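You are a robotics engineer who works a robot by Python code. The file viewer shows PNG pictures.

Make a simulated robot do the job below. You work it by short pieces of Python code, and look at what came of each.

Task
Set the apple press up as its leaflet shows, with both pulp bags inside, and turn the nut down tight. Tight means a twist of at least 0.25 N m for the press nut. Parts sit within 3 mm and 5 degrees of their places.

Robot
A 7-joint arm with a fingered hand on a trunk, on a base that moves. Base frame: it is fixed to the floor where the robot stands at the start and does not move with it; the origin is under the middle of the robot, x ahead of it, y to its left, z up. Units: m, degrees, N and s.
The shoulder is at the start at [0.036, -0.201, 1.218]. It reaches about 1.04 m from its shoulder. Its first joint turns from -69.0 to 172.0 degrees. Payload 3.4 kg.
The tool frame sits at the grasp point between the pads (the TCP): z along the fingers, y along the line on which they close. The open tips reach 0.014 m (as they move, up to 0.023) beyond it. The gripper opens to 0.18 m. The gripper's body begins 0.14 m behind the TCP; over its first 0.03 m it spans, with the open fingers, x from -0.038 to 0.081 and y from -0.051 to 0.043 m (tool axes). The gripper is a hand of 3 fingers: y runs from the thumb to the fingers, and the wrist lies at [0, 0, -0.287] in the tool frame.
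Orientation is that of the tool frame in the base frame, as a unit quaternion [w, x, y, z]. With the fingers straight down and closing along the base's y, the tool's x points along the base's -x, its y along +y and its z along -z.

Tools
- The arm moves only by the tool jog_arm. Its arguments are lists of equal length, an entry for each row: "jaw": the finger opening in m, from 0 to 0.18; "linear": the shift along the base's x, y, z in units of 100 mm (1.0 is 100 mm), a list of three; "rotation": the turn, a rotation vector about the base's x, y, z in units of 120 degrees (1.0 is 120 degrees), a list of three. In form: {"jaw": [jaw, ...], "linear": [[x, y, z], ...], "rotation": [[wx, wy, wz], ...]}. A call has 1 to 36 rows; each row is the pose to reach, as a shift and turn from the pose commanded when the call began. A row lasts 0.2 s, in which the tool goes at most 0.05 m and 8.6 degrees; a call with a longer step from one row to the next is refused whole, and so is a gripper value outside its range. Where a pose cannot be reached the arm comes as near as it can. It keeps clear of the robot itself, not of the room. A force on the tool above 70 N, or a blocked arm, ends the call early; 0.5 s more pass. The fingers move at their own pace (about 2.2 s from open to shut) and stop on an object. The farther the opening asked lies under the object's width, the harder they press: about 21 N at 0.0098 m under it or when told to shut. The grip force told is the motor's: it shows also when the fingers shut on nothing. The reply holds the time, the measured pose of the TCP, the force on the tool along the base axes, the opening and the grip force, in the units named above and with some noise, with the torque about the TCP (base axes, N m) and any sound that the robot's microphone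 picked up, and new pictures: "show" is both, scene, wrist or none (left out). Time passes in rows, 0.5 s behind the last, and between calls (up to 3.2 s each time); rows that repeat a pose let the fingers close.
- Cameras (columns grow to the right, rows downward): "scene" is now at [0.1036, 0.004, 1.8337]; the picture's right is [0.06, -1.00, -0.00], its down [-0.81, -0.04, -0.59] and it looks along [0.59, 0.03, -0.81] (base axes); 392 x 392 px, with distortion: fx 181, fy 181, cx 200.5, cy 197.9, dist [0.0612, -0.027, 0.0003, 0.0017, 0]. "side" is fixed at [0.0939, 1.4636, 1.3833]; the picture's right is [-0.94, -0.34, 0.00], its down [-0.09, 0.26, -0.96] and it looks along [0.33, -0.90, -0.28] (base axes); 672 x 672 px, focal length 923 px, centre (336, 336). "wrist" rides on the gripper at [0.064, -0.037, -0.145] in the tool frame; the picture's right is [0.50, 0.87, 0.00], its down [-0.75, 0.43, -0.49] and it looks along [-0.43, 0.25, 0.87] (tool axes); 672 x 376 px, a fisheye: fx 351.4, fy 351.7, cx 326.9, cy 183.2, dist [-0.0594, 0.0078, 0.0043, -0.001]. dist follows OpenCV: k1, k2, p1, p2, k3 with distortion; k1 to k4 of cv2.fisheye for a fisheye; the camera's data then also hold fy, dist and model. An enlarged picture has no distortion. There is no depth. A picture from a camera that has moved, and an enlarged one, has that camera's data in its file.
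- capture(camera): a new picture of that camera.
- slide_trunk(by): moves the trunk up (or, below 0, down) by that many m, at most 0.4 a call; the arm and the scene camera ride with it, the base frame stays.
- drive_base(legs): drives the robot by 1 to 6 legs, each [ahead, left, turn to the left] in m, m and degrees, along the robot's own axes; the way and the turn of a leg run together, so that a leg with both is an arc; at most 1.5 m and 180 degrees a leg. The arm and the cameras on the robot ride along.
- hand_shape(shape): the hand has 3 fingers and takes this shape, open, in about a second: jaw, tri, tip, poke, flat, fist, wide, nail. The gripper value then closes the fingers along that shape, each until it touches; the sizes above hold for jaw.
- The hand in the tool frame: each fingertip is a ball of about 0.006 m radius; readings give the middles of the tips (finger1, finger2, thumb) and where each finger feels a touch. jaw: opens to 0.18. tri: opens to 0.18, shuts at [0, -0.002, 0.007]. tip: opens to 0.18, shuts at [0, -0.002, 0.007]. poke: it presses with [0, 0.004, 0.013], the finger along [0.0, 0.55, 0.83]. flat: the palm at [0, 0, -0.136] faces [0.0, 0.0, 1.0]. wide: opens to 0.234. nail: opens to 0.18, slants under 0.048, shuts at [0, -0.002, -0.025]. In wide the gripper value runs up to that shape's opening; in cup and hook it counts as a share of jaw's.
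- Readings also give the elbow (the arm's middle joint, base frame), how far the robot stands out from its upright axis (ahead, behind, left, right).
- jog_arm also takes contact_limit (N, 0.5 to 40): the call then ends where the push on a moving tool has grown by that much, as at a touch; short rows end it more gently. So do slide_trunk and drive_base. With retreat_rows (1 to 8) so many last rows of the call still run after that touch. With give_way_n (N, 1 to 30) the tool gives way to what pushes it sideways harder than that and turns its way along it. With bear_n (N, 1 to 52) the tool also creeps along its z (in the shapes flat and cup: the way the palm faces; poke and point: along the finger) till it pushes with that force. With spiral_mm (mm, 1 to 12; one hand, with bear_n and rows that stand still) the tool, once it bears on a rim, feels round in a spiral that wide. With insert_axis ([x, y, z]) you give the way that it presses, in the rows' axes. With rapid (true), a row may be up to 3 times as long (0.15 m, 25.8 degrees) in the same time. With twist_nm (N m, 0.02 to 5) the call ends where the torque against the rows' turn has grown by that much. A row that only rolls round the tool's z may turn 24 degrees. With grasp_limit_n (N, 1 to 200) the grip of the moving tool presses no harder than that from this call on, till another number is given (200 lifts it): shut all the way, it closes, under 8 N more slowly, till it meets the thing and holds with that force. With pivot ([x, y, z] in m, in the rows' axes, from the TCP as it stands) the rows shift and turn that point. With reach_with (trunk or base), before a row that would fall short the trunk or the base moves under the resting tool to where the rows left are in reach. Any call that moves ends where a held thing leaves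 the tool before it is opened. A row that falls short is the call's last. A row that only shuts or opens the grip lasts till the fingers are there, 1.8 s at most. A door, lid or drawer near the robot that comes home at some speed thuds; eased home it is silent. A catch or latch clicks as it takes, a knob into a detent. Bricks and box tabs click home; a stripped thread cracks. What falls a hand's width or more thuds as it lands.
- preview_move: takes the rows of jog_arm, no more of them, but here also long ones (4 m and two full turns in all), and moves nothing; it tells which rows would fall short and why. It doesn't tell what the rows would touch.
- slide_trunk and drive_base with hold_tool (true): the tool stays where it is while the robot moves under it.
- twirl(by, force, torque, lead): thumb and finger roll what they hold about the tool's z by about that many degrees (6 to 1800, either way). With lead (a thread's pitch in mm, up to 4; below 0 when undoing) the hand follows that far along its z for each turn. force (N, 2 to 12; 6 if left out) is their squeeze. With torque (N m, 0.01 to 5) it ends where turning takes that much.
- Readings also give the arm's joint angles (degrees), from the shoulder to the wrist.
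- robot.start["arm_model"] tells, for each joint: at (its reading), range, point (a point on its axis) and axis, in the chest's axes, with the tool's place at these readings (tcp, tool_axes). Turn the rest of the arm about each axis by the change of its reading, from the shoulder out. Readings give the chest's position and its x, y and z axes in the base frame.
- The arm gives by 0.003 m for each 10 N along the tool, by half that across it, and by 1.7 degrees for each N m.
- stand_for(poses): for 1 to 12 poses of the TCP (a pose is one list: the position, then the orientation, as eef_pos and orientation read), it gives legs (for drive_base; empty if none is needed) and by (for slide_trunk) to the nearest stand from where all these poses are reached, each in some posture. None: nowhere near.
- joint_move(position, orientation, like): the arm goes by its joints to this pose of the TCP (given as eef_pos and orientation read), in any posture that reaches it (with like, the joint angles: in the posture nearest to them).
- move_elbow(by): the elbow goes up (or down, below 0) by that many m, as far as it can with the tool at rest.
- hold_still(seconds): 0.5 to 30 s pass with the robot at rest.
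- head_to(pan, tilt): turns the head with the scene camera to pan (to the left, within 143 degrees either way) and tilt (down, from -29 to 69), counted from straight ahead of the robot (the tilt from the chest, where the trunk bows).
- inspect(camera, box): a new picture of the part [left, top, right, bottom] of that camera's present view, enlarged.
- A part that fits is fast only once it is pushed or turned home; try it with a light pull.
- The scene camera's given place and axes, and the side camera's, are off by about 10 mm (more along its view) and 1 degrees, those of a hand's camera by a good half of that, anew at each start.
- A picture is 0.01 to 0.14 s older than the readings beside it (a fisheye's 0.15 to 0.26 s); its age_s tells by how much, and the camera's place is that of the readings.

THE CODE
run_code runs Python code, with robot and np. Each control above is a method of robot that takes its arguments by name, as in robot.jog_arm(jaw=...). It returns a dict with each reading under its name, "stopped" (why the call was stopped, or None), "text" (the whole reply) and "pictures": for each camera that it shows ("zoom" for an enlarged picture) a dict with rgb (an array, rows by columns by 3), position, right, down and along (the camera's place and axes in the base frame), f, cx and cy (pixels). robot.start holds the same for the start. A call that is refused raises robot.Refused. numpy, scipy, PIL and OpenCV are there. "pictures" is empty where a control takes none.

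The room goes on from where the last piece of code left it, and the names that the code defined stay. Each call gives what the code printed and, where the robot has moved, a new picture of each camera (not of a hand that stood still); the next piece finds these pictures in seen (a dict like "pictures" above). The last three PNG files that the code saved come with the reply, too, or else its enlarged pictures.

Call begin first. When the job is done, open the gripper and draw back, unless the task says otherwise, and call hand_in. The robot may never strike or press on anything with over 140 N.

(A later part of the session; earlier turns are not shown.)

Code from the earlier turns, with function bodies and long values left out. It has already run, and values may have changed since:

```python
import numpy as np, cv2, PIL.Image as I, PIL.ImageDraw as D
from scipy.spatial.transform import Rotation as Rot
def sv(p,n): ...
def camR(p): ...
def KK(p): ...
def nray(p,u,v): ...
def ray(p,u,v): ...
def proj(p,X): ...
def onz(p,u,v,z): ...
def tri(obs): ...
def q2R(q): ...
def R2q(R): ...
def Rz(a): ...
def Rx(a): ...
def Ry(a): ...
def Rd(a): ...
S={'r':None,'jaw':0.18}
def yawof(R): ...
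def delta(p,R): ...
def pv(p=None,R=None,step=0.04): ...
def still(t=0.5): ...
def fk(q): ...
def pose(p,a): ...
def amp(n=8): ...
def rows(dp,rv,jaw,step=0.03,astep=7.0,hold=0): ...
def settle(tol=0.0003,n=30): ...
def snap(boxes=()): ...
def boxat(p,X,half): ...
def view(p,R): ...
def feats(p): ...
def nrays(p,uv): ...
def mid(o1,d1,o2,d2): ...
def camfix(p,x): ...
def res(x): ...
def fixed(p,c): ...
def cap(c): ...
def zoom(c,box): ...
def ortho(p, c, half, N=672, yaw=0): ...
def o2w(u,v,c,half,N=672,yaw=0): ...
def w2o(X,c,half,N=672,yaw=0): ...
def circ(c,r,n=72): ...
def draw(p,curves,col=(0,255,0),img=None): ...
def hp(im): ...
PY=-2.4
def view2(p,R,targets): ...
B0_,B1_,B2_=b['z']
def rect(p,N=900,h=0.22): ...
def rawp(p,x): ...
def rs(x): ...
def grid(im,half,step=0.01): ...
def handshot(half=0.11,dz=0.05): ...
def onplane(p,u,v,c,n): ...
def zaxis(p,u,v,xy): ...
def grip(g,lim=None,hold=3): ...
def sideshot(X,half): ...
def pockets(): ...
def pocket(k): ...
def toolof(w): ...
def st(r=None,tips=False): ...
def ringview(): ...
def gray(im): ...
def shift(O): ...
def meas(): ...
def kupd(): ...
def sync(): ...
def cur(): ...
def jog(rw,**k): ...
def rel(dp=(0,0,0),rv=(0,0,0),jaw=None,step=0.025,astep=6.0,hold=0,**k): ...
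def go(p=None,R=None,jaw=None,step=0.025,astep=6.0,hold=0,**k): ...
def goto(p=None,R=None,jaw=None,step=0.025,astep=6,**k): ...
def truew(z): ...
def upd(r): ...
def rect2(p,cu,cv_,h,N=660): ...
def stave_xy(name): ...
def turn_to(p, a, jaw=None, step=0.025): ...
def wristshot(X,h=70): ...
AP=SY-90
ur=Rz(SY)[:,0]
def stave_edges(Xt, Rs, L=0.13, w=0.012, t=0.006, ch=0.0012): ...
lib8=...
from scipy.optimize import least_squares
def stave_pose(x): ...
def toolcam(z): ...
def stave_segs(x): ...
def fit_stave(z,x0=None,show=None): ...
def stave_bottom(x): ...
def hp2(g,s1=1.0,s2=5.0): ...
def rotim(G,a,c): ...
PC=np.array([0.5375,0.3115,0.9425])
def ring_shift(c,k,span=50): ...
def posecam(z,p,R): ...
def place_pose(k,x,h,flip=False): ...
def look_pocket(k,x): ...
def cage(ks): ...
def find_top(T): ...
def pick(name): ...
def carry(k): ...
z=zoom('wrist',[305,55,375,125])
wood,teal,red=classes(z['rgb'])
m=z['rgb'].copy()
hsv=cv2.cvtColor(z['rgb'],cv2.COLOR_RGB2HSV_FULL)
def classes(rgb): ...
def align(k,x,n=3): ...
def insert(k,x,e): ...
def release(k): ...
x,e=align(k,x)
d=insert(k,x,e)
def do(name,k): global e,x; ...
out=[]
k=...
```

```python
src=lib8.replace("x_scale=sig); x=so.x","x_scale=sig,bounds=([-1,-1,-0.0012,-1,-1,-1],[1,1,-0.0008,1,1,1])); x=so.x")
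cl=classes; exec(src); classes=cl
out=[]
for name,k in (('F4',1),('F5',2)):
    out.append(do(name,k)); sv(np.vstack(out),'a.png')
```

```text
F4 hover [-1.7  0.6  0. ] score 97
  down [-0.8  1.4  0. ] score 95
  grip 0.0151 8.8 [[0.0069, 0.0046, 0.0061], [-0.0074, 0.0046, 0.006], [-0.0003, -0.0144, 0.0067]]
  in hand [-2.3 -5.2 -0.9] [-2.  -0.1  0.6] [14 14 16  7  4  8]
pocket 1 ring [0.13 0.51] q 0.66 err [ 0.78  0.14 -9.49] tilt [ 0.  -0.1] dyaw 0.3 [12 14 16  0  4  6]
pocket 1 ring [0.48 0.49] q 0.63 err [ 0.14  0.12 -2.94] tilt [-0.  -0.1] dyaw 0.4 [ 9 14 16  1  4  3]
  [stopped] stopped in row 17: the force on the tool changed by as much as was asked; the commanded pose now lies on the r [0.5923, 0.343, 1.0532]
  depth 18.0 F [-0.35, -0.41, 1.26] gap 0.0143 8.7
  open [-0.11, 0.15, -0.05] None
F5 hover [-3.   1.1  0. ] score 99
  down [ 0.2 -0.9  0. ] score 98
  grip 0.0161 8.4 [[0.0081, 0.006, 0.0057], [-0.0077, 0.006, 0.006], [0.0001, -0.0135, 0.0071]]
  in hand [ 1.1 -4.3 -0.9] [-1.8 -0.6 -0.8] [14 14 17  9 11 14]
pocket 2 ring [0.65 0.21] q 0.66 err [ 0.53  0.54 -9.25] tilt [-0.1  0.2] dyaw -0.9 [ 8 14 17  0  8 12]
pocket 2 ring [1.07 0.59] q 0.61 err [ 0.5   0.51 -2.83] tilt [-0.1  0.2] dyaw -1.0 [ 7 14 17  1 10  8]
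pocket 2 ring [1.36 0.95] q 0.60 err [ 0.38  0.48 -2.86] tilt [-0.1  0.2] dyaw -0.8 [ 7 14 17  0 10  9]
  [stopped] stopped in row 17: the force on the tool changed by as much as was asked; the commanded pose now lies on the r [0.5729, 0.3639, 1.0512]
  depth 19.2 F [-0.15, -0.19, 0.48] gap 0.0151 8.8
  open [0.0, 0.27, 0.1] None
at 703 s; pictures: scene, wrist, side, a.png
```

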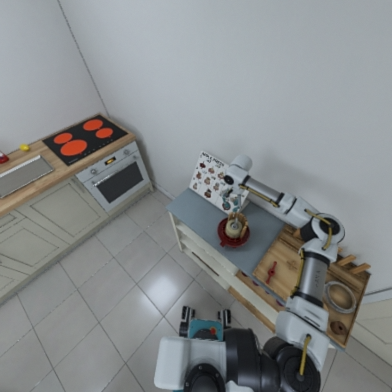

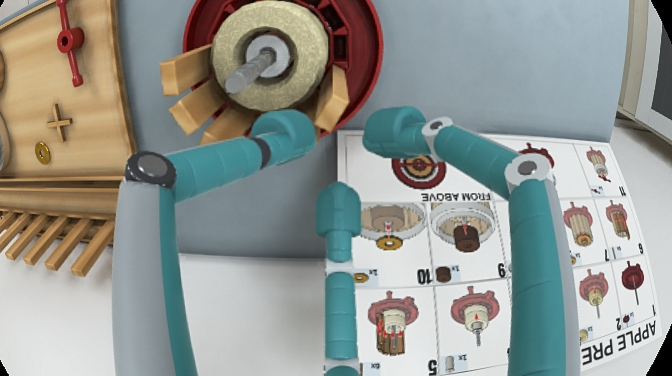

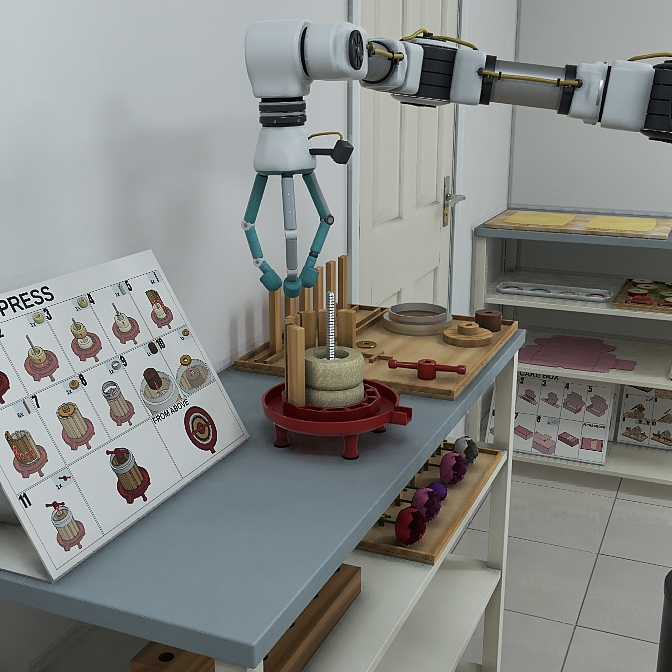

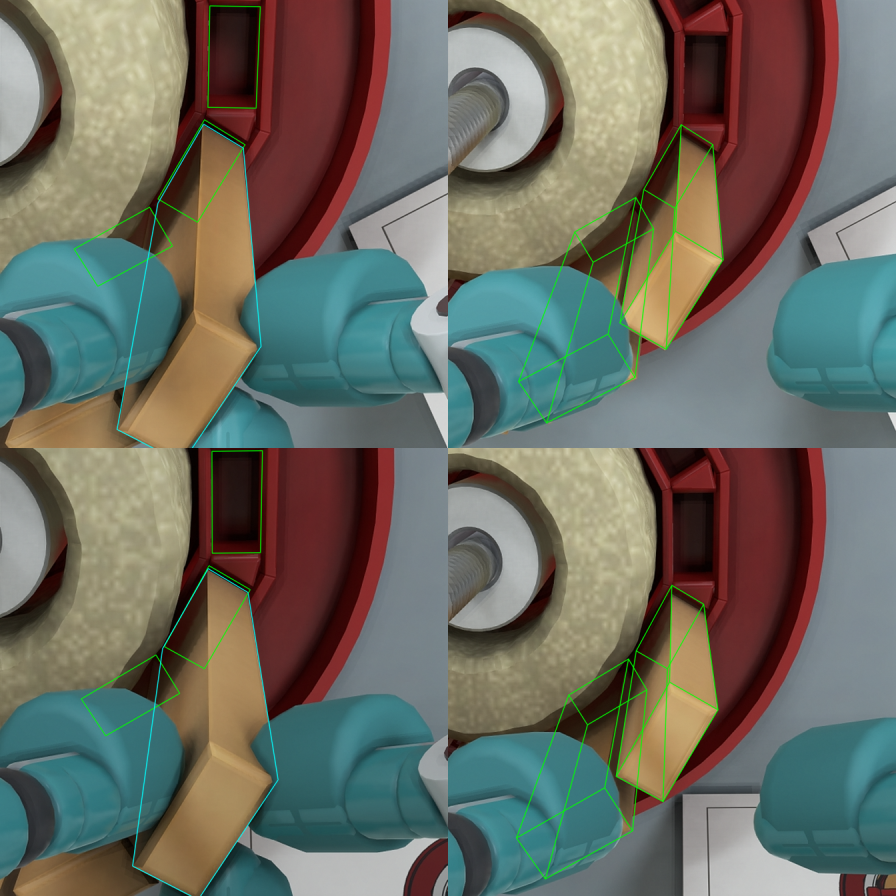

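```python
def stave_xy(name):
    i=int(name[1]); b=np.array([0.6884,0.0149]) if name[0]=='F' else np.array([0.7596,0.0121])
    return b+i*np.array([-0.00265,-0.0620])
print('table back edge',onz(B0_,520,308,0.877),onz(B0_,660,314,0.877),onz(B1_,290,282,0.877))
out=[]
for name,k in (('B0',3),('B1',4)):
    out.append(do(name,k)); sv(np.vstack(out),'a.png')
```

```text
table back edge [0.8294 0.1044 0.877 ] [0.8343 0.1921 0.877 ] [ 0.812  -0.3849  0.877 ]
B0 hover [-2.1 -0.6  0. ] score 93
  down [ 0.7 -0.3  0. ] score 98
  grip 0.0162 12.3 [[0.0053, 0.0071, 0.0052], [-0.0042, 0.0061, 0.0048], [0.0005, -0.0139, 0.0061]]
  in hand [-0.1 -5.9 -1. ] [-1.6  0.3 -0.1] [14 14 18 10  4 13]
pocket 3 ring [ 0.16 -0.57] q 0.65 err [ 0.46 -0.82 -9.45] tilt [ 0.1 -0.1] dyaw -0.6 [14 14 17  1  4 13]
pocket 3 ring [ 0.17 -0.02] q 0.65 err [ 0.02  0.31 -2.95] tilt [ 0.1 -0.2] dyaw -0.7 [13 11 17  1  4  8]
  [stopped] stopped in row 17: the force on the tool changed by as much as was asked; the commanded pose now lies on the r [0.5401, 0.3746, 1.0523]
  depth 19.2 F [-0.04, 0.29, 0.76] gap 0.0168 12.1
  open [-0.02, -0.14, -0.22] None
B1 hover [-1.3 -0.   0. ] score 92
  down [ 0.2 -0.5  0. ] score 98
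  grip 0.016 8.5 [[0.0102, 0.0066, 0.0061], [-0.0087, 0.0062, 0.0065], [0.0002, -0.012, 0.0066]]
  in hand [-5.  -3.2 -1. ] [ 2.3  5.9 13.7] [ 1  1 13  9  1  1]
Traceback (most recent call last):
  File "code62", line 8, in <module>
    out.append(do(name,k)); sv(np.vstack(out),'a.png')
               ~~^^^^^^^^
  File "code60", line 4, in do
    pick(name); x=carry(k); x,e=align(k,x); d=insert(k,x,e)
                  ~~~~~^^^
  File "code57", line 29, in carry
    assert cnt[0]>=8 and cnt[1]>=8 and np.abs(np.degrees(x[3:])).max()<7
           ^^^^^^^^^^^^^^^^^^^^^^^^^^^^^^^^^^^^^^^^^^^^^^^^^^^^^^^^^^^^^
AssertionError
at 785 s; pictures: scene, wrist, side, a.png
```

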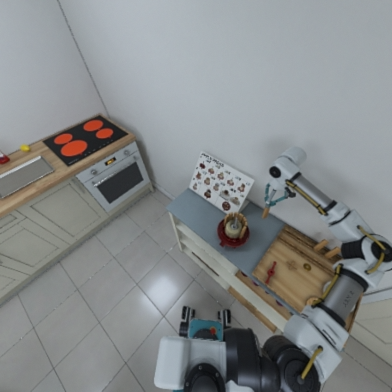

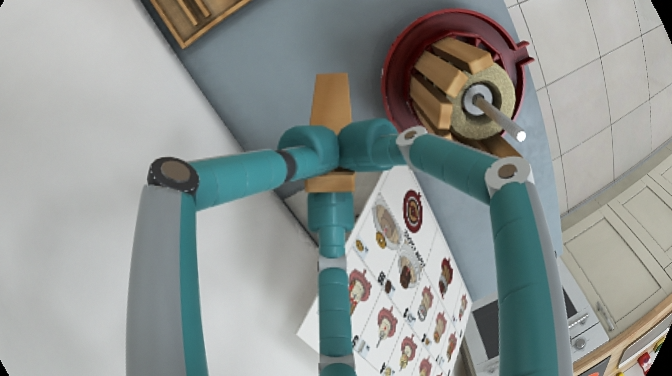

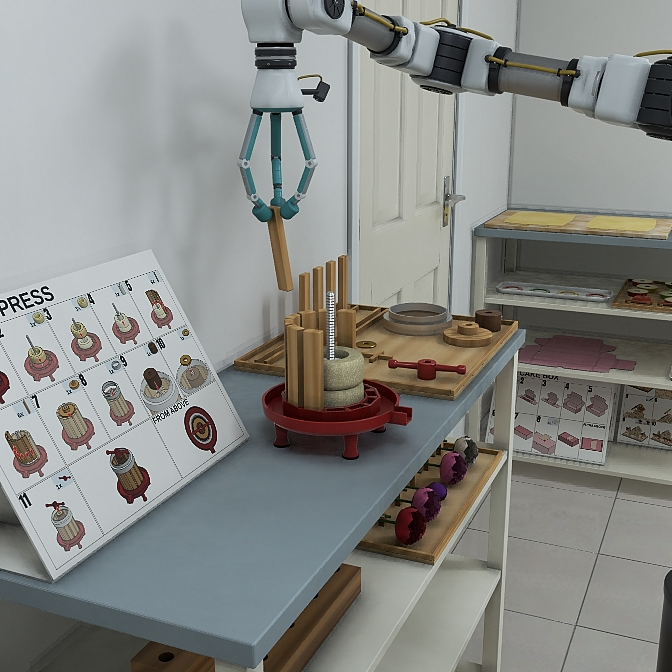

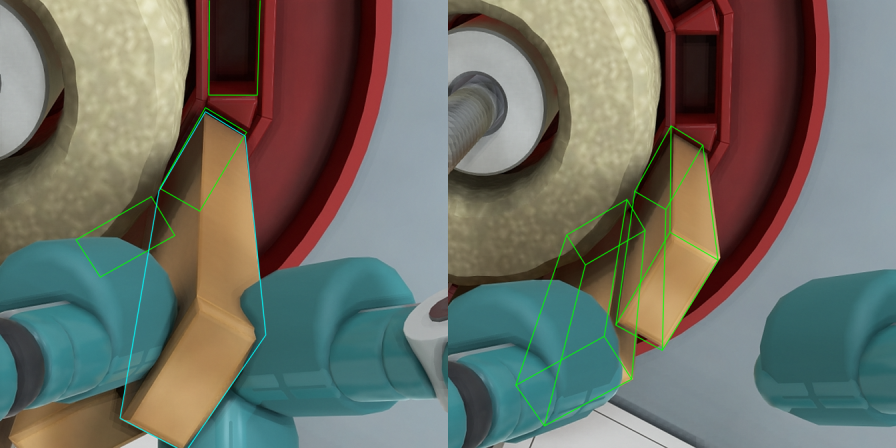

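```python
st(tips=True); p,R=cur()
zw=zoom('wrist',[268,60,408,200]); zs=sideshot(p-[0,0,0.055],0.08); sv(np.hstack([zw['rgb'],zs['rgb']]),'a.png')
```

```text
t 784.7 pos [0.6599 0.2102 1.1899] yaw 27.6 z [-0.001  0.    -1.   ] F [0.06, 0.43, -0.44] T [0.01, 0.0, 0.0] gap 0.0148 gf 12.0 q [102.5, 47.3, -87.5, 90.8, 98.5, -101.4, -38.4]
   tips [[0.0044, 0.0009, 0.0032], [-0.0156, 0.0044, 0.0067], [0.0003, -0.0051, 0.0048]] touch [None, [-0.0133, 0.0033, 0.0067], [-0.0008, -0.0032, 0.0051]]
at 785 s; pictures: a.png
```

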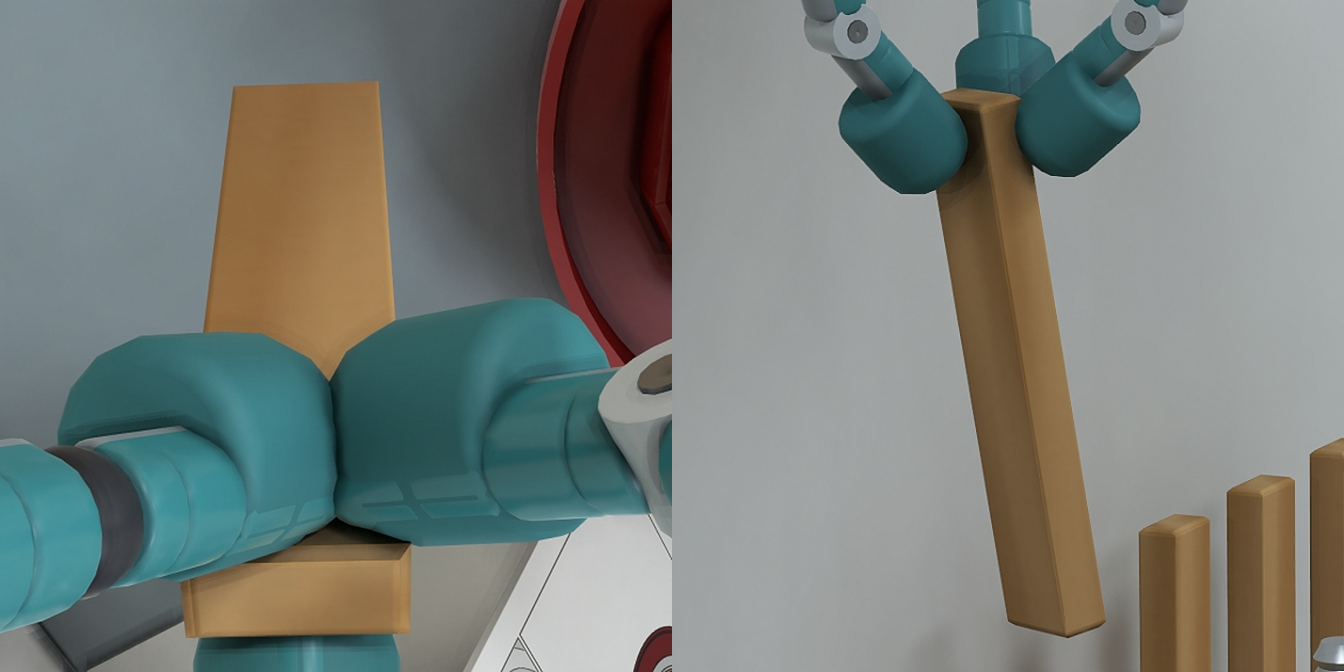

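```python
RB=Rz(-120)
def stave_pose(x):
    return np.array(x[:3]),Rot.from_rotvec(x[3:6]).as_matrix()@RB@np.array([[0,1,0],[1,0,0],[0,0,-1.]]).T
def Pn(x,a,b,h):
    Xt,Rs=stave_pose(x); return Xt+Rs@np.array([a*0.006,b*0.012,h])
cw=toolcam(zw); zt,zb=-0.0012,-0.1288
x0=np.array([-0.006,0.002,-0.001,0,0,0.])
for a_,b_ in ((1,1),(1,-1),(-1,1),(-1,-1)): print(a_,b_,proj(cw,Pn(x0,a_,b_,zb))[0].round(),proj(cw,Pn(x0,a_,b_,zt))[0].round(),proj(zs,p+R@Pn(x0,a_,b_,zb))[0].round(),proj(zs,p+R@Pn(x0,a_,b_,zt))[0].round())
```

```text
1 1 [233. 181.] [206. 522.] [314. 623.] [303.  95.]
1 -1 [372. 181.] [440. 521.] [369. 642.] [359. 107.]
-1 1 [234. 249.] [209. 622.] [272. 630.] [260. 100.]
-1 -1 [370. 249.] [434. 621.] [326. 649.] [316. 112.]
at 785 s; pictures: none, as the robot has not moved
```

```python
ow=[((1,1,zb),(234,86)),((1,-1,zb),(378,82)),((-1,1,zt),(186,637)),((-1,-1,zt),(410,634))]
os_=[((-1,1,zb),(336,620)),((-1,-1,zb),(394,636)),((1,-1,zb),(433,624))]
def rs(x): return np.r_[np.concatenate([proj(cw,Pn(x,*a))[0]-u for a,u in ow]),0.4*np.concatenate([proj(zs,p+R@Pn(x,*a))[0]-u for a,u in os_]),(x[2]+0.001)/0.001]
so=least_squares(rs,x0,x_scale=[0.001]*3+[0.01]*3); x=so.x; print(x[:3]*1000,np.degrees(x[3:]),so.fun.round(1))
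Xt,Rs=stave_pose(x); E=stave_edges(Xt,Rs)
sv(np.hstack([draw(cw,E),draw(zs,[p+e_@R.T for e_ in E])]),'a.png')
k=4; pp,Rp=place_pose(k,x,0.005); print(pp,yawof(Rp),Rp[:,2]); pv([pp[0],pp[1],1.235],Rp)
```

```text
[-9.6115  0.8624 -0.9055] [ 2.8678  8.3957 -2.0787] [ 0.1 -0.3  0.6 -0.6  0.6  0.1 -0.6 -0.2 -1.6  0.3 -1.7 -0.2 -1.3 -1.3  0.1]
[0.5106 0.3724 1.0752] -94.70462995368723 [ 0.041  -0.1487 -0.988 ]
every row is in reach
fingertips at the last pose, as now bent (base frame): [[0.512, 0.377, 1.231], [0.514, 0.355, 1.231], [0.505, 0.372, 1.231]]
at 785 s; pictures: scene, wrist, side, a.png
```

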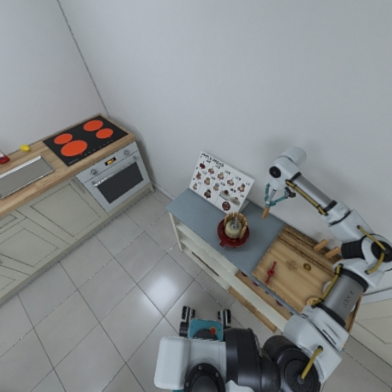

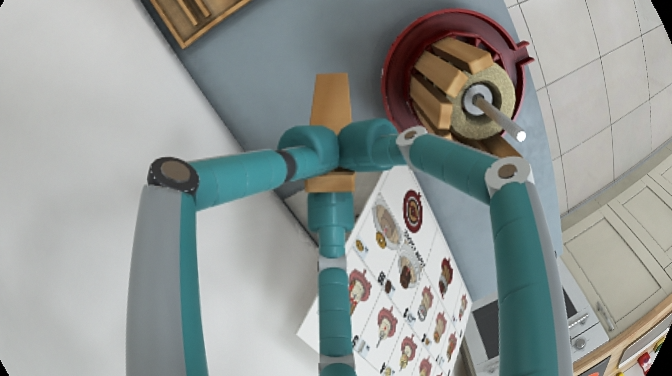

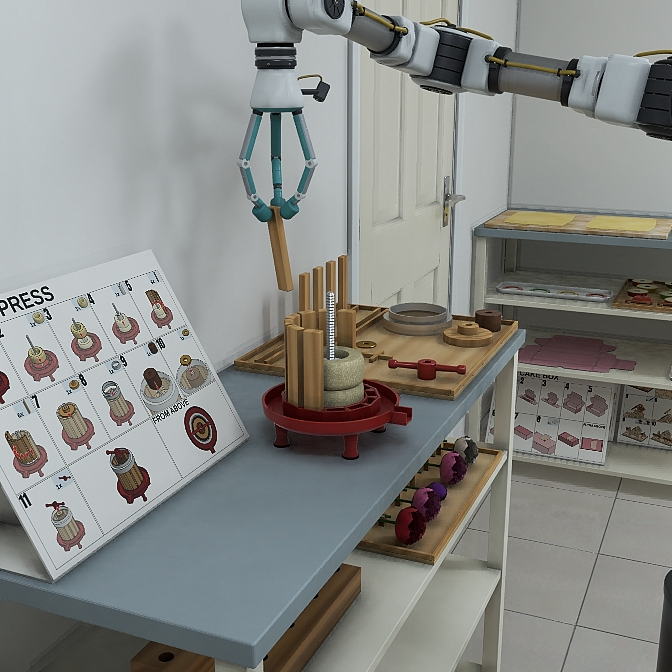

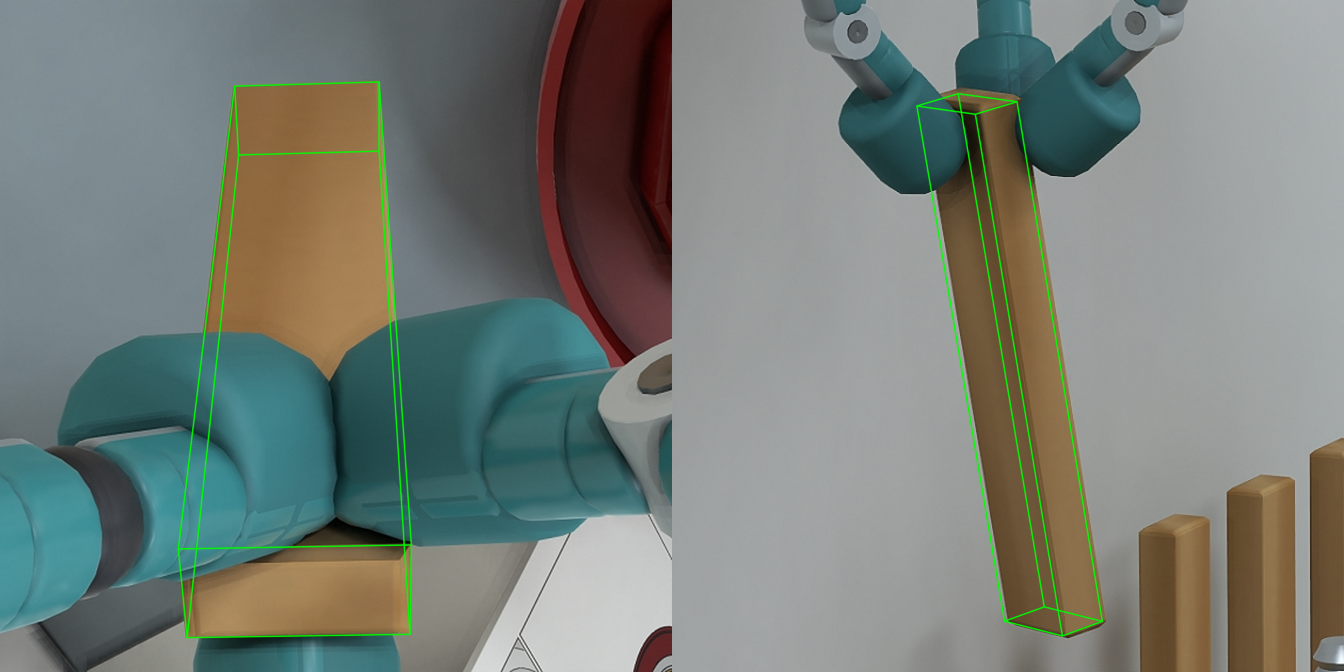

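```python
src2=src.replace("xp=np.array([0.001,-0.0045,-0.001,0,0,0])","xp=XP.copy()").replace("if te and (not top or (i==4 and f<0.55)): continue","if te and not top: continue")
cl=classes; sp=stave_pose; exec(src2); classes=cl; stave_pose=sp; XP=x.copy(); x[2]=-0.001
def stave_segs(x):
    P=lambda a,b,h: Pn(x,a,b,h)
    return [(P(1,1,zb),P(1,0,zb),0),(P(1,0,zb),P(1,-1,zb),0),(P(1,1,zb),P(1,1,zt),0),(P(1,-1,zb),P(1,-1,zt),0),(P(-1,1,zt),P(-1,0,zt),1),(P(-1,0,zt),P(-1,-1,zt),1)],P(0,0,-0.05)
SBOX=[268,60,408,200]
go([0.65,0.22,1.235],step=0.012); go([0.64,0.23,1.235],Rp,astep=4); still()
x,cnt,im=fit_stave(zoom('wrist',SBOX),x); print(x[:3]*1000,np.degrees(x[3:]),cnt); st(tips=True); sv(im,'a.png')
assert cnt[0]>8 and cnt[1]>8
pp,Rp=place_pose(k,x,0.009); goto([pp[0],pp[1],1.235],Rp,step=0.015)
r=go(pp,Rp,step=0.006,contact_limit=2); still(); st(tips=True)
def look_pocket(k,x,box=[268,45,408,185]):
    p,R=cur(); z=zoom('wrist',box); c=posecam(z,p,R)
    x,cnt,_=fit_stave(z,x); b,Rs=stave_bottom(x); Bw=p+R@b
    s,q,n=ring_shift(c,k); e=pocket(k)[0]+s-Bw
    Ws=R@Rs; dy=(np.degrees(np.arctan2(Ws[1,0],Ws[0,0]))-(PY+30*k)+90)%180-90
    im=draw(c,[pocket(j)[1]+s for j in (k-1,k,k+1)]); im=draw(c,[p+np.array(sg[:2])@R.T for sg in stave_segs(x)[0]],(0,255,255),im)
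    print('pocket',k,'ring',(s[:2]*1000).round(2),'q %.2f'%q,'err',(e*1000).round(2),'tilt',np.degrees(Ws[:2,2]).round(1),'dyaw %.1f'%dy,cnt)
    return x,e,q,cnt,im
x,e,q,cnt,im=look_pocket(k,x,[255,45,405,195]); sv(np.hstack([im,sideshot(pocket(k)[0]+[0,0,0.06],0.09)['rgb']]),'b.png')
```

```text
[-9.4095  0.7239 -0.9965] [ 2.7969  8.0355 -1.4866] [14 14  6 11 14 13]
t 793.7 pos [0.6401 0.2298 1.2352] yaw -94.7 z [ 0.04  -0.15  -0.988] F [-0.09, -0.23, -0.26] T [0.01, 0.02, -0.01] gap 0.0148 gf 11.7 q [114.9, 38.0, -100.8, 86.4, 105.1, -104.5, 85.9]
   tips [[0.0049, 0.0012, 0.0032], [-0.0167, 0.006, 0.0076], [0.0003, -0.0051, 0.0048]] touch [None, [-0.0124, 0.0036, 0.0067], [-0.0015, -0.0023, 0.0049]]
t 806.1 pos [0.5104 0.3721 1.0794] yaw -94.1 z [ 0.041 -0.142 -0.989] F [-0.15, 0.04, -0.58] T [0.02, 0.0, -0.01] gap 0.0148 gf 11.7 q [103.7, 23.1, -104.7, 94.5, 101.2, -88.6, 107.4]
   tips [[0.0049, 0.0012, 0.0032], [-0.0166, 0.005, 0.0075], [0.0003, -0.0051, 0.0048]] touch [None, [-0.0132, 0.0032, 0.007], [-0.0022, -0.0029, 0.0046]]
pocket 4 ring [ 1.58 -0.08] q 0.71 err [ 1.7   0.64 -9.24] tilt [-0.2  0.2] dyaw -0.9 [14 14 12  0 14 14]
at 806 s; pictures: scene, wrist, side, a.png, b.png
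```

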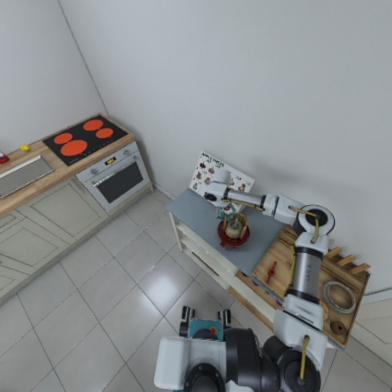

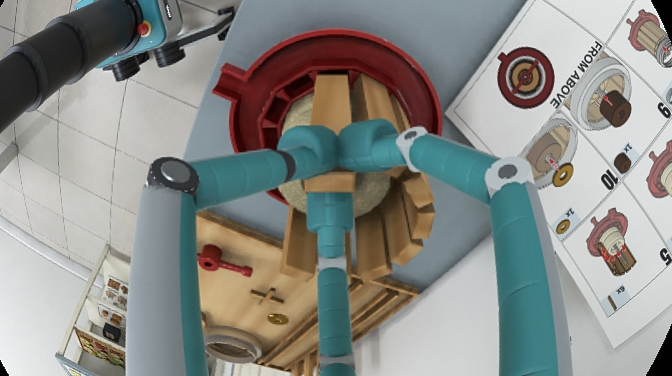

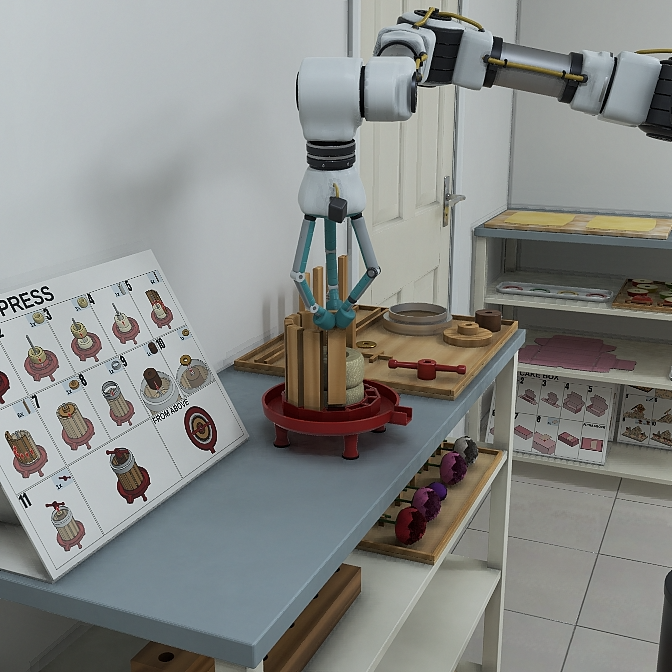

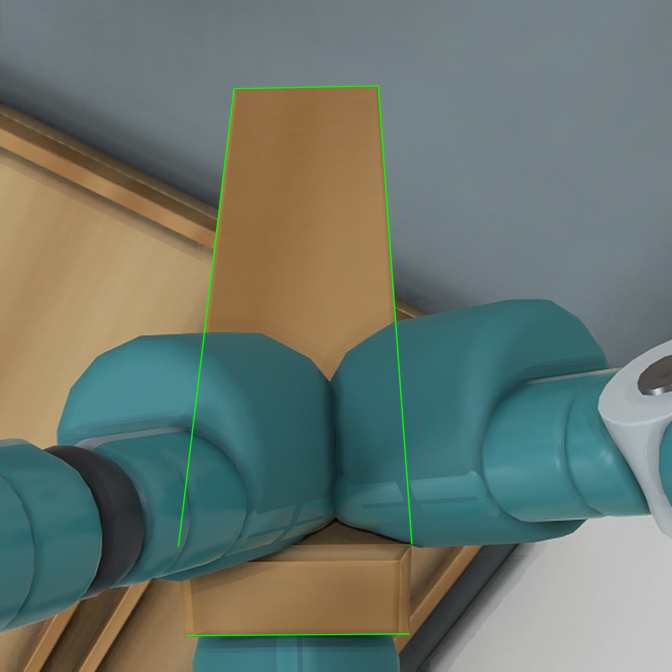

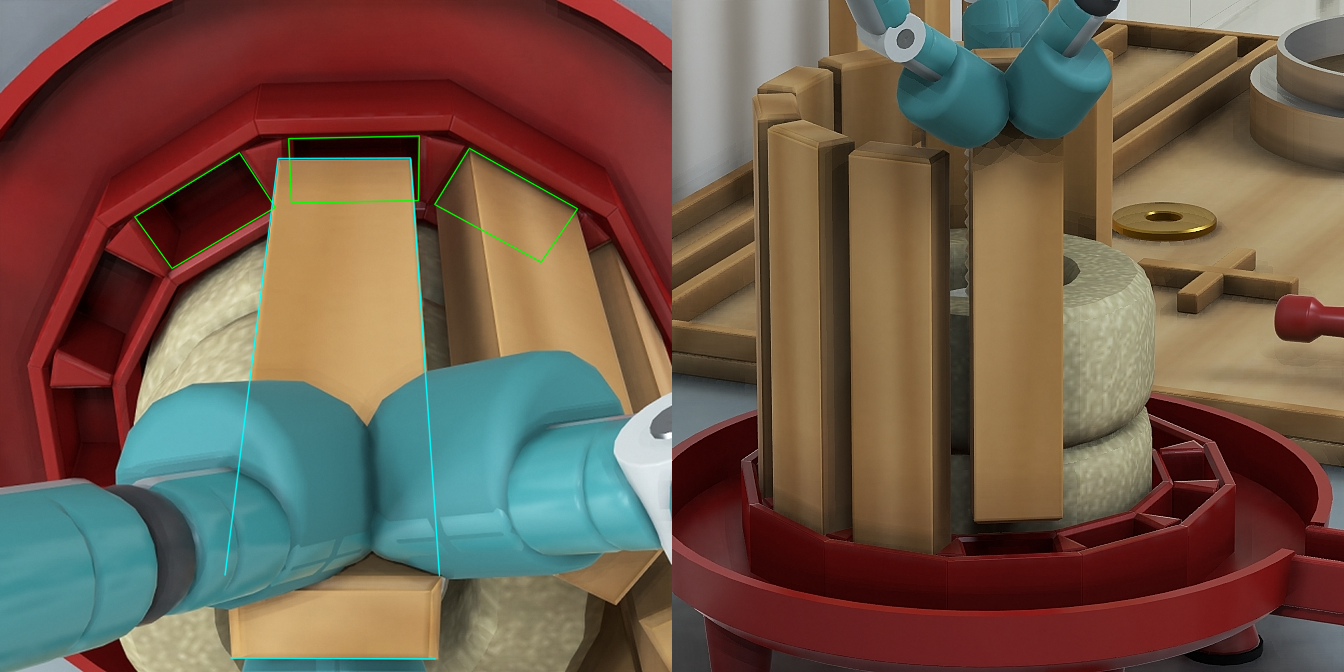

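```python
x,e=align(k,x); d=insert(k,x,e); st(tips=True)
assert 0.0165<d<0.0215
grip(0.034,hold=2); r=still(); print(r['mean force'],r.get('touch'))
r=rel([0,0,0.026],step=0.004,contact_limit=2); assert not r['stopped']
rel([0,0,0.045],step=0.012); still(); go(None,Rd(-94)); still()
sv(draw(sideshot(PC+[0,0,0.06],0.1),cage([2,3,4])),'a.png')
# back to the usual grip model
cl=classes; exec(src); classes=cl
```

```text
pocket 4 ring [ 1.45 -0.14] q 0.71 err [ 1.53  0.94 -8.75] tilt [-0.8  2.2] dyaw -1.0 [14 14 12  6 14 14]
pocket 4 ring [ 0.92 -0.94] q 0.67 err [-0.77 -0.96 -2.9 ] tilt [-0.9  2.1] dyaw -0.9 [14 14 12  5 14 14]
pocket 4 ring [ 1.3  -0.11] q 0.70 err [ 0.92  0.72 -2.89] tilt [-0.6  2.1] dyaw -0.7 [14 14 11  6 14 14]
  [stopped] stopped in row 17: the force on the tool changed by as much as was asked; the commanded pose now lies on the r [0.5114, 0.3717, 1.0511]
  depth 20.0 F [-0.09, -0.06, 1.04] gap 0.0149 11.6
t 813.1 pos [0.5113 0.3725 1.0507] yaw -94.1 z [ 0.04  -0.142 -0.989] F [-0.09, -0.06, 1.04] T [0.01, -0.01, -0.03] gap 0.0149 gf 11.6 q [101.2, 23.0, -105.6, 94.3, 98.9, -86.8, 107.6]
   tips [[0.0051, 0.0027, 0.0031], [-0.0154, 0.0045, 0.0072], [0.0003, -0.0051, 0.0048]] touch [None, [-0.0125, 0.0025, 0.0057], [-0.0008, -0.0024, 0.0055]]
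[-0.15, -0.14, 0.5] None
at 821 s; pictures: scene, wrist, side, a.png
```

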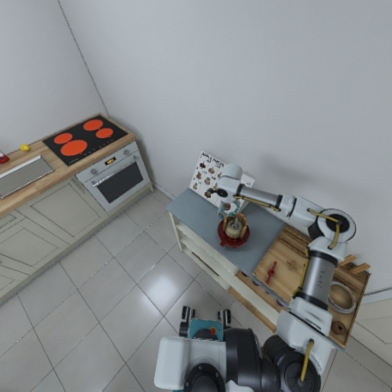

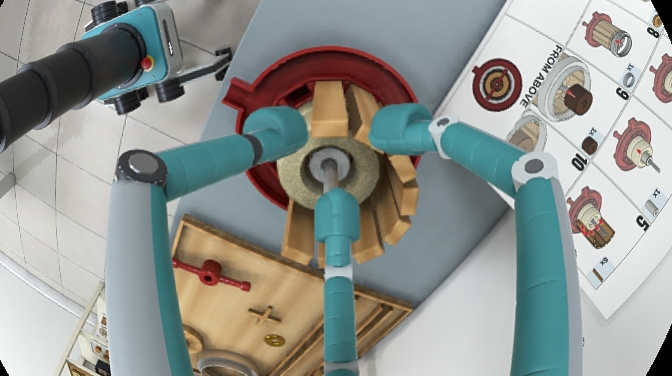

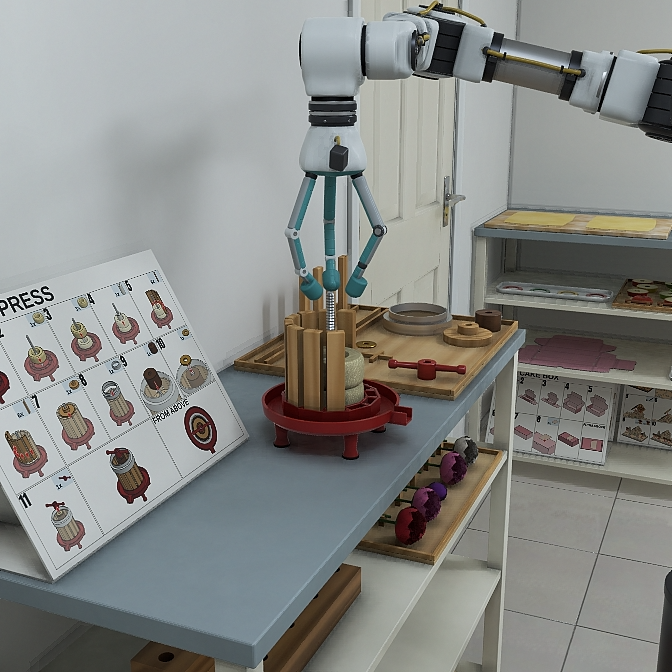

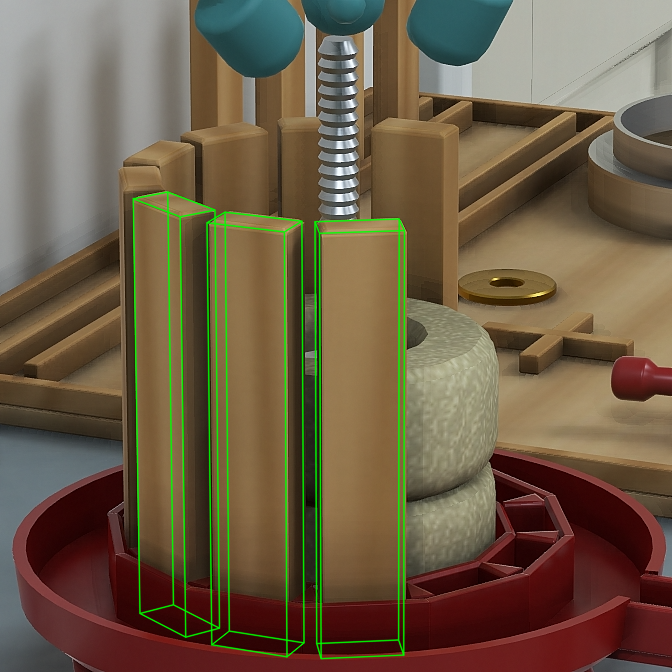

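```python
Y0=0.0052
def pick(name):
    s_=stave_xy(name)+[0.001,0.0]; T=np.array([s_[0],s_[1],1.0177]); ims=[]
    p,R=cur()
    if p[2]<1.135: go([p[0],p[1],1.14])
    turn_to([0.64,0.5*(p[1]+T[1]),1.14],AP,jaw=0.034); go(T+Y0*ur+[-0.01,0,0.08],Rd(AP)); r=goto(T+Y0*ur+[0,0,0.022],Rd(AP),step=0.008,contact_limit=4); assert not r['stopped']
    S['hov']=S['w']['rgb']
    X,sc,im=find_top(T); ims.append(im); print(name,'hover',((X-T)*1000).round(1),'score %.0f'%sc)
    assert sc>60 and np.linalg.norm(X-T)<0.005, 'stave not found'
    r=go(X+Y0*ur+[0,0,-0.001],Rd(AP),step=0.004,contact_limit=2); assert not r['stopped']; still()
    for t in range(3):
        X2,sc,im=find_top(X); p,R=cur(); d=X2+Y0*ur-p; d[2]=0; print('  down',(d*1000).round(1),'score %.0f'%sc); S['pim']=np.hstack(ims+[im])
        assert sc>60 and np.linalg.norm(d)<0.004, 'stave moved'
        if np.linalg.norm(d)>0.0005: rel(d)
        grip(0.0,lim=6,hold=5); grip(0.0,lim=12,hold=2); r=still(1.5); ft=np.array(r['fingertips']); print('  grip',r['finger_gap'],r['grasp_force'],r['fingertips'])
        if r.get('touch') and all(t is not None for t in r['touch']) and r['finger_gap']>0.009 and ft[0,0]-ft[1,0]<0.017 and ft[2,1]<-0.0125: break
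        grip(0.034,hold=2); still()
    else: raise Exception('no good grip')
    r=rel([0,0,0.016],step=0.003,contact_limit=4); assert not r['stopped']
    r=go(cur()[0]*[1,1,0]+[-0.03,0,1.165],step=0.018); assert not r['stopped']
out=[]
for name,k in (('B2',5),('B3',6)):
    out.append(do(name,k)); sv(np.vstack(out),'a.png')
sv(S['hov'],'b.png')
```

```text
B2 hover [-0.1  0.1  0. ] score 93
  down [-0.6  1.1  0. ] score 98
  grip 0.0146 12.0 [[0.0056, 0.0036, 0.0044], [-0.0054, 0.0037, 0.0057], [0.0001, -0.0148, 0.0069]]
  in hand [-0.3 -5.2 -1.2] [-1.8  0.9 -1. ] [14 14 18 11  5 13]
pocket 5 ring [-0.21 -0.38] q 0.63 err [-0.08 -0.14 -9.44] tilt [0.3 0.1] dyaw -1.2 [13 14 18  1  3 11]
pocket 5 ring [-0.43 -0.32] q 0.61 err [-0.33 -0.12 -3.03] tilt [0.3 0.2] dyaw -1.5 [ 6 14 18  0  4  7]
  [stopped] stopped in row 18: the force on the tool changed by as much as was asked; the commanded pose now lies on the r [0.4835, 0.3455, 1.0526]
  depth 18.3 F [0.47, -0.03, 1.06] gap 0.0144 12.3
  open [0.37, 0.02, 0.01] None
B3 hover [-0.1 -0.6  0. ] score 94
  down [1.3 0.8 0. ] score 91
  grip 0.0135 7.9 [[0.0063, 0.0054, 0.0059], [-0.0063, 0.0046, 0.0067], [0.0002, -0.0148, 0.0066]]
  in hand [-0.8 -4.8 -1.2] [0.4 0.3 0.8] [14 14 17 10  6 14]
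pocket 6 ring [ 0.17 -0.09] q 0.61 err [ 0.58  0.15 -9.15] tilt [0.3 0.2] dyaw 0.5 [14 14 17  0  6 11]
pocket 6 ring [ 0.38 -0.14] q 0.60 err [ 0.35 -0.03 -2.76] tilt [0.3 0.1] dyaw -0.1 [ 9 14 17  0  6  8]
  [stopped] stopped in row 17: the force on the tool changed by as much as was asked; the commanded pose now lies on the r [0.4755, 0.3127, 1.0509]
  depth 19.7 F [-0.01, 0.62, 1.47] gap 0.015 8.2
  open [0.07, -0.2, -0.06] None
at 941 s; pictures: scene, wrist, side, a.png, b.png
```

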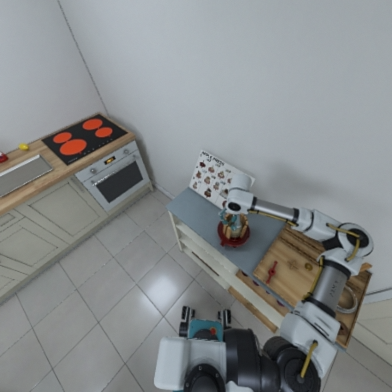

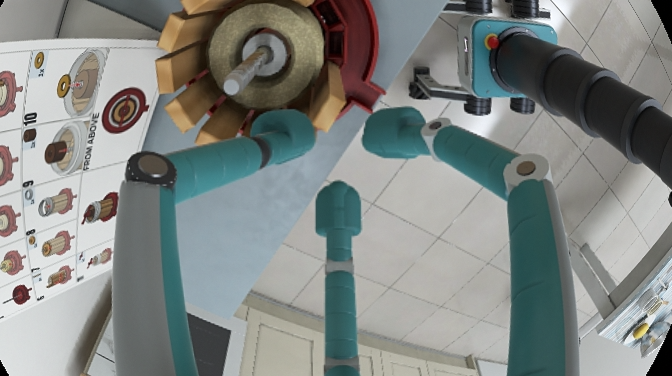

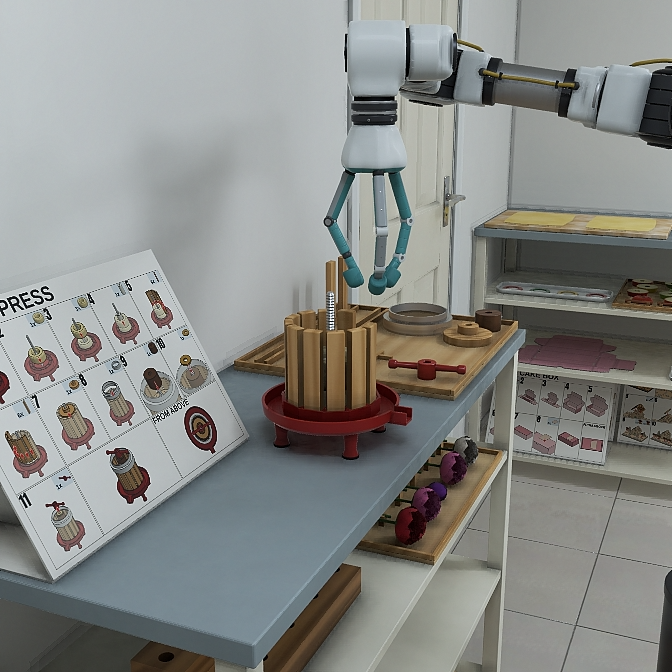

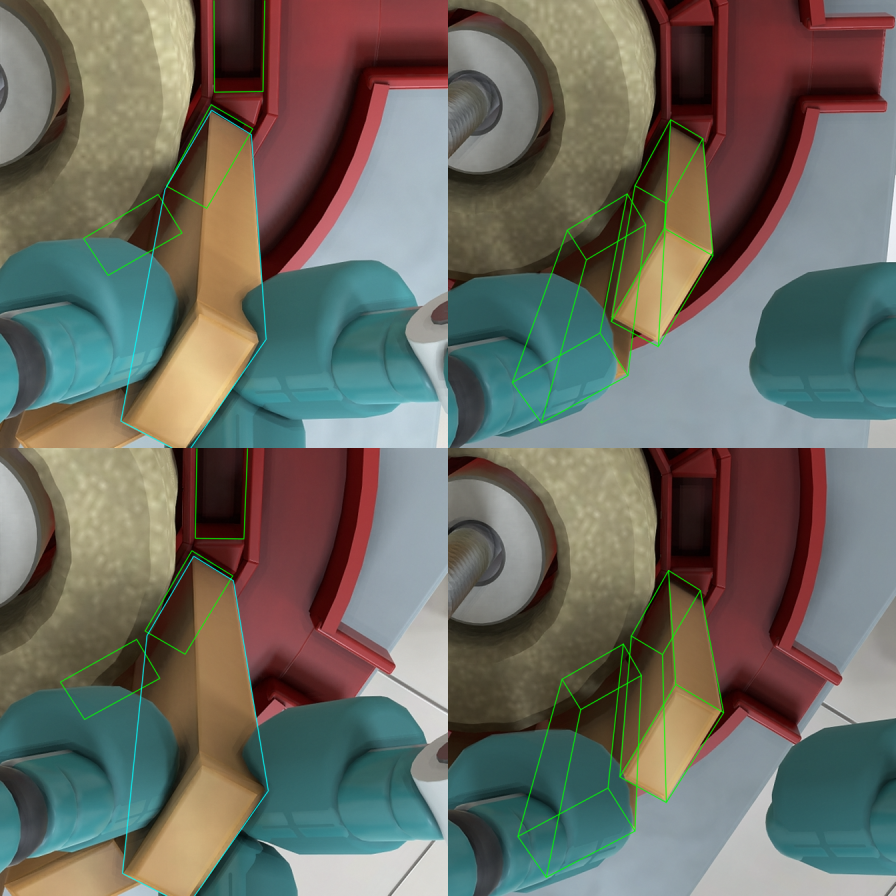

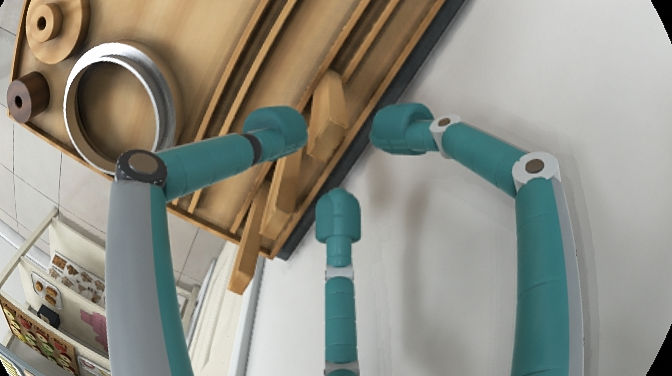

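```python
sv(do('B4',7),'a.png')
k=8; pick('B5'); x=carry(k); xa=x.copy(); st()
x,e,q,cnt,im=look_pocket(k,xa); p,R=cur()
print('by the earlier in-hand pose',((pocket(k)[0]-(p+R@stave_bottom(xa)[0]))*1000).round(2))
z=zoom('wrist',[300,50,380,130]); c=posecam(z,p,R)
im2=draw(c,[p+np.array(sg[:2])@R.T for sg in stave_segs(xa)[0][:4]],(0,255,255),draw(c,[pocket(k)[1]]))
sv(np.hstack([im,im2]),'b.png')
```

```text
B4 hover [-0.3  0.7  0. ] score 99
  down [ 0.4 -0.6  0. ] score 95
  grip 0.0158 8.0 [[0.0086, 0.0059, 0.0063], [-0.0094, 0.0068, 0.006], [0.0, -0.0151, 0.0071]]
  down [0.5 1.7 0. ] score 92
  grip 0.0149 12.2 [[0.0057, 0.0041, 0.0065], [-0.0066, 0.0037, 0.0048], [0.0001, -0.0151, 0.007]]
  in hand [-0.6 -5.9 -1.2] [-1.2  0.3  2.1] [14 14 17  7  7  6]
pocket 7 ring [ 0.37 -0.77] q 0.50 err [ 0.92 -2.5  -9.24] tilt [ 0.2 -0.7] dyaw 0.2 [14 14 17  1  6 13]
pocket 7 ring [ 0.62 -0.63] q 0.48 err [ 0.35  0.04 -3.05] tilt [ 0.3 -0.7] dyaw 0.1 [14 14 17  2  6  9]
  [stopped] stopped in row 18: the force on the tool changed by as much as was asked; the commanded pose now lies on the r [0.4826, 0.279, 1.0526]
  depth 19.2 F [-0.33, -0.07, 1.13] gap 0.0147 11.5
  open [0.28, 0.26, -0.1] None
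B5 hover [-0.4  0.3  0. ] score 92
  down [ 0.5 -1.2  0. ] score 94
  grip 0.0146 8.4 [[0.0077, 0.0053, 0.0061], [-0.0061, 0.0047, 0.0057], [-0.0001, -0.0145, 0.0073]]
  in hand [ 3.1 -5.5 -1. ] [-2.4 -1.9 -1.9] [14 14 17  9  8 14]
t 1069.1 pos [0.5007 0.2599 1.0803] yaw 145.7 z [ 0.051  0.018 -0.999] F [-0.14, 0.2, 0.09] T [-0.01, -0.04, -0.02] gap 0.0143 gf 8.2 q [93.6, 48.1, -89.7, 121.4, 90.0, -91.2, -127.7]
pocket 8 ring [0.91 3.9 ] q 0.61 err [ 0.19  4.23 -9.1 ] tilt [-0.4  0.2] dyaw 0.1 [14  1 10  1  7 12]
by the earlier in-hand pose [ 0.08 -0.3  -9.05]
at 1069 s; pictures: scene, wrist, side, a.png, b.png
```

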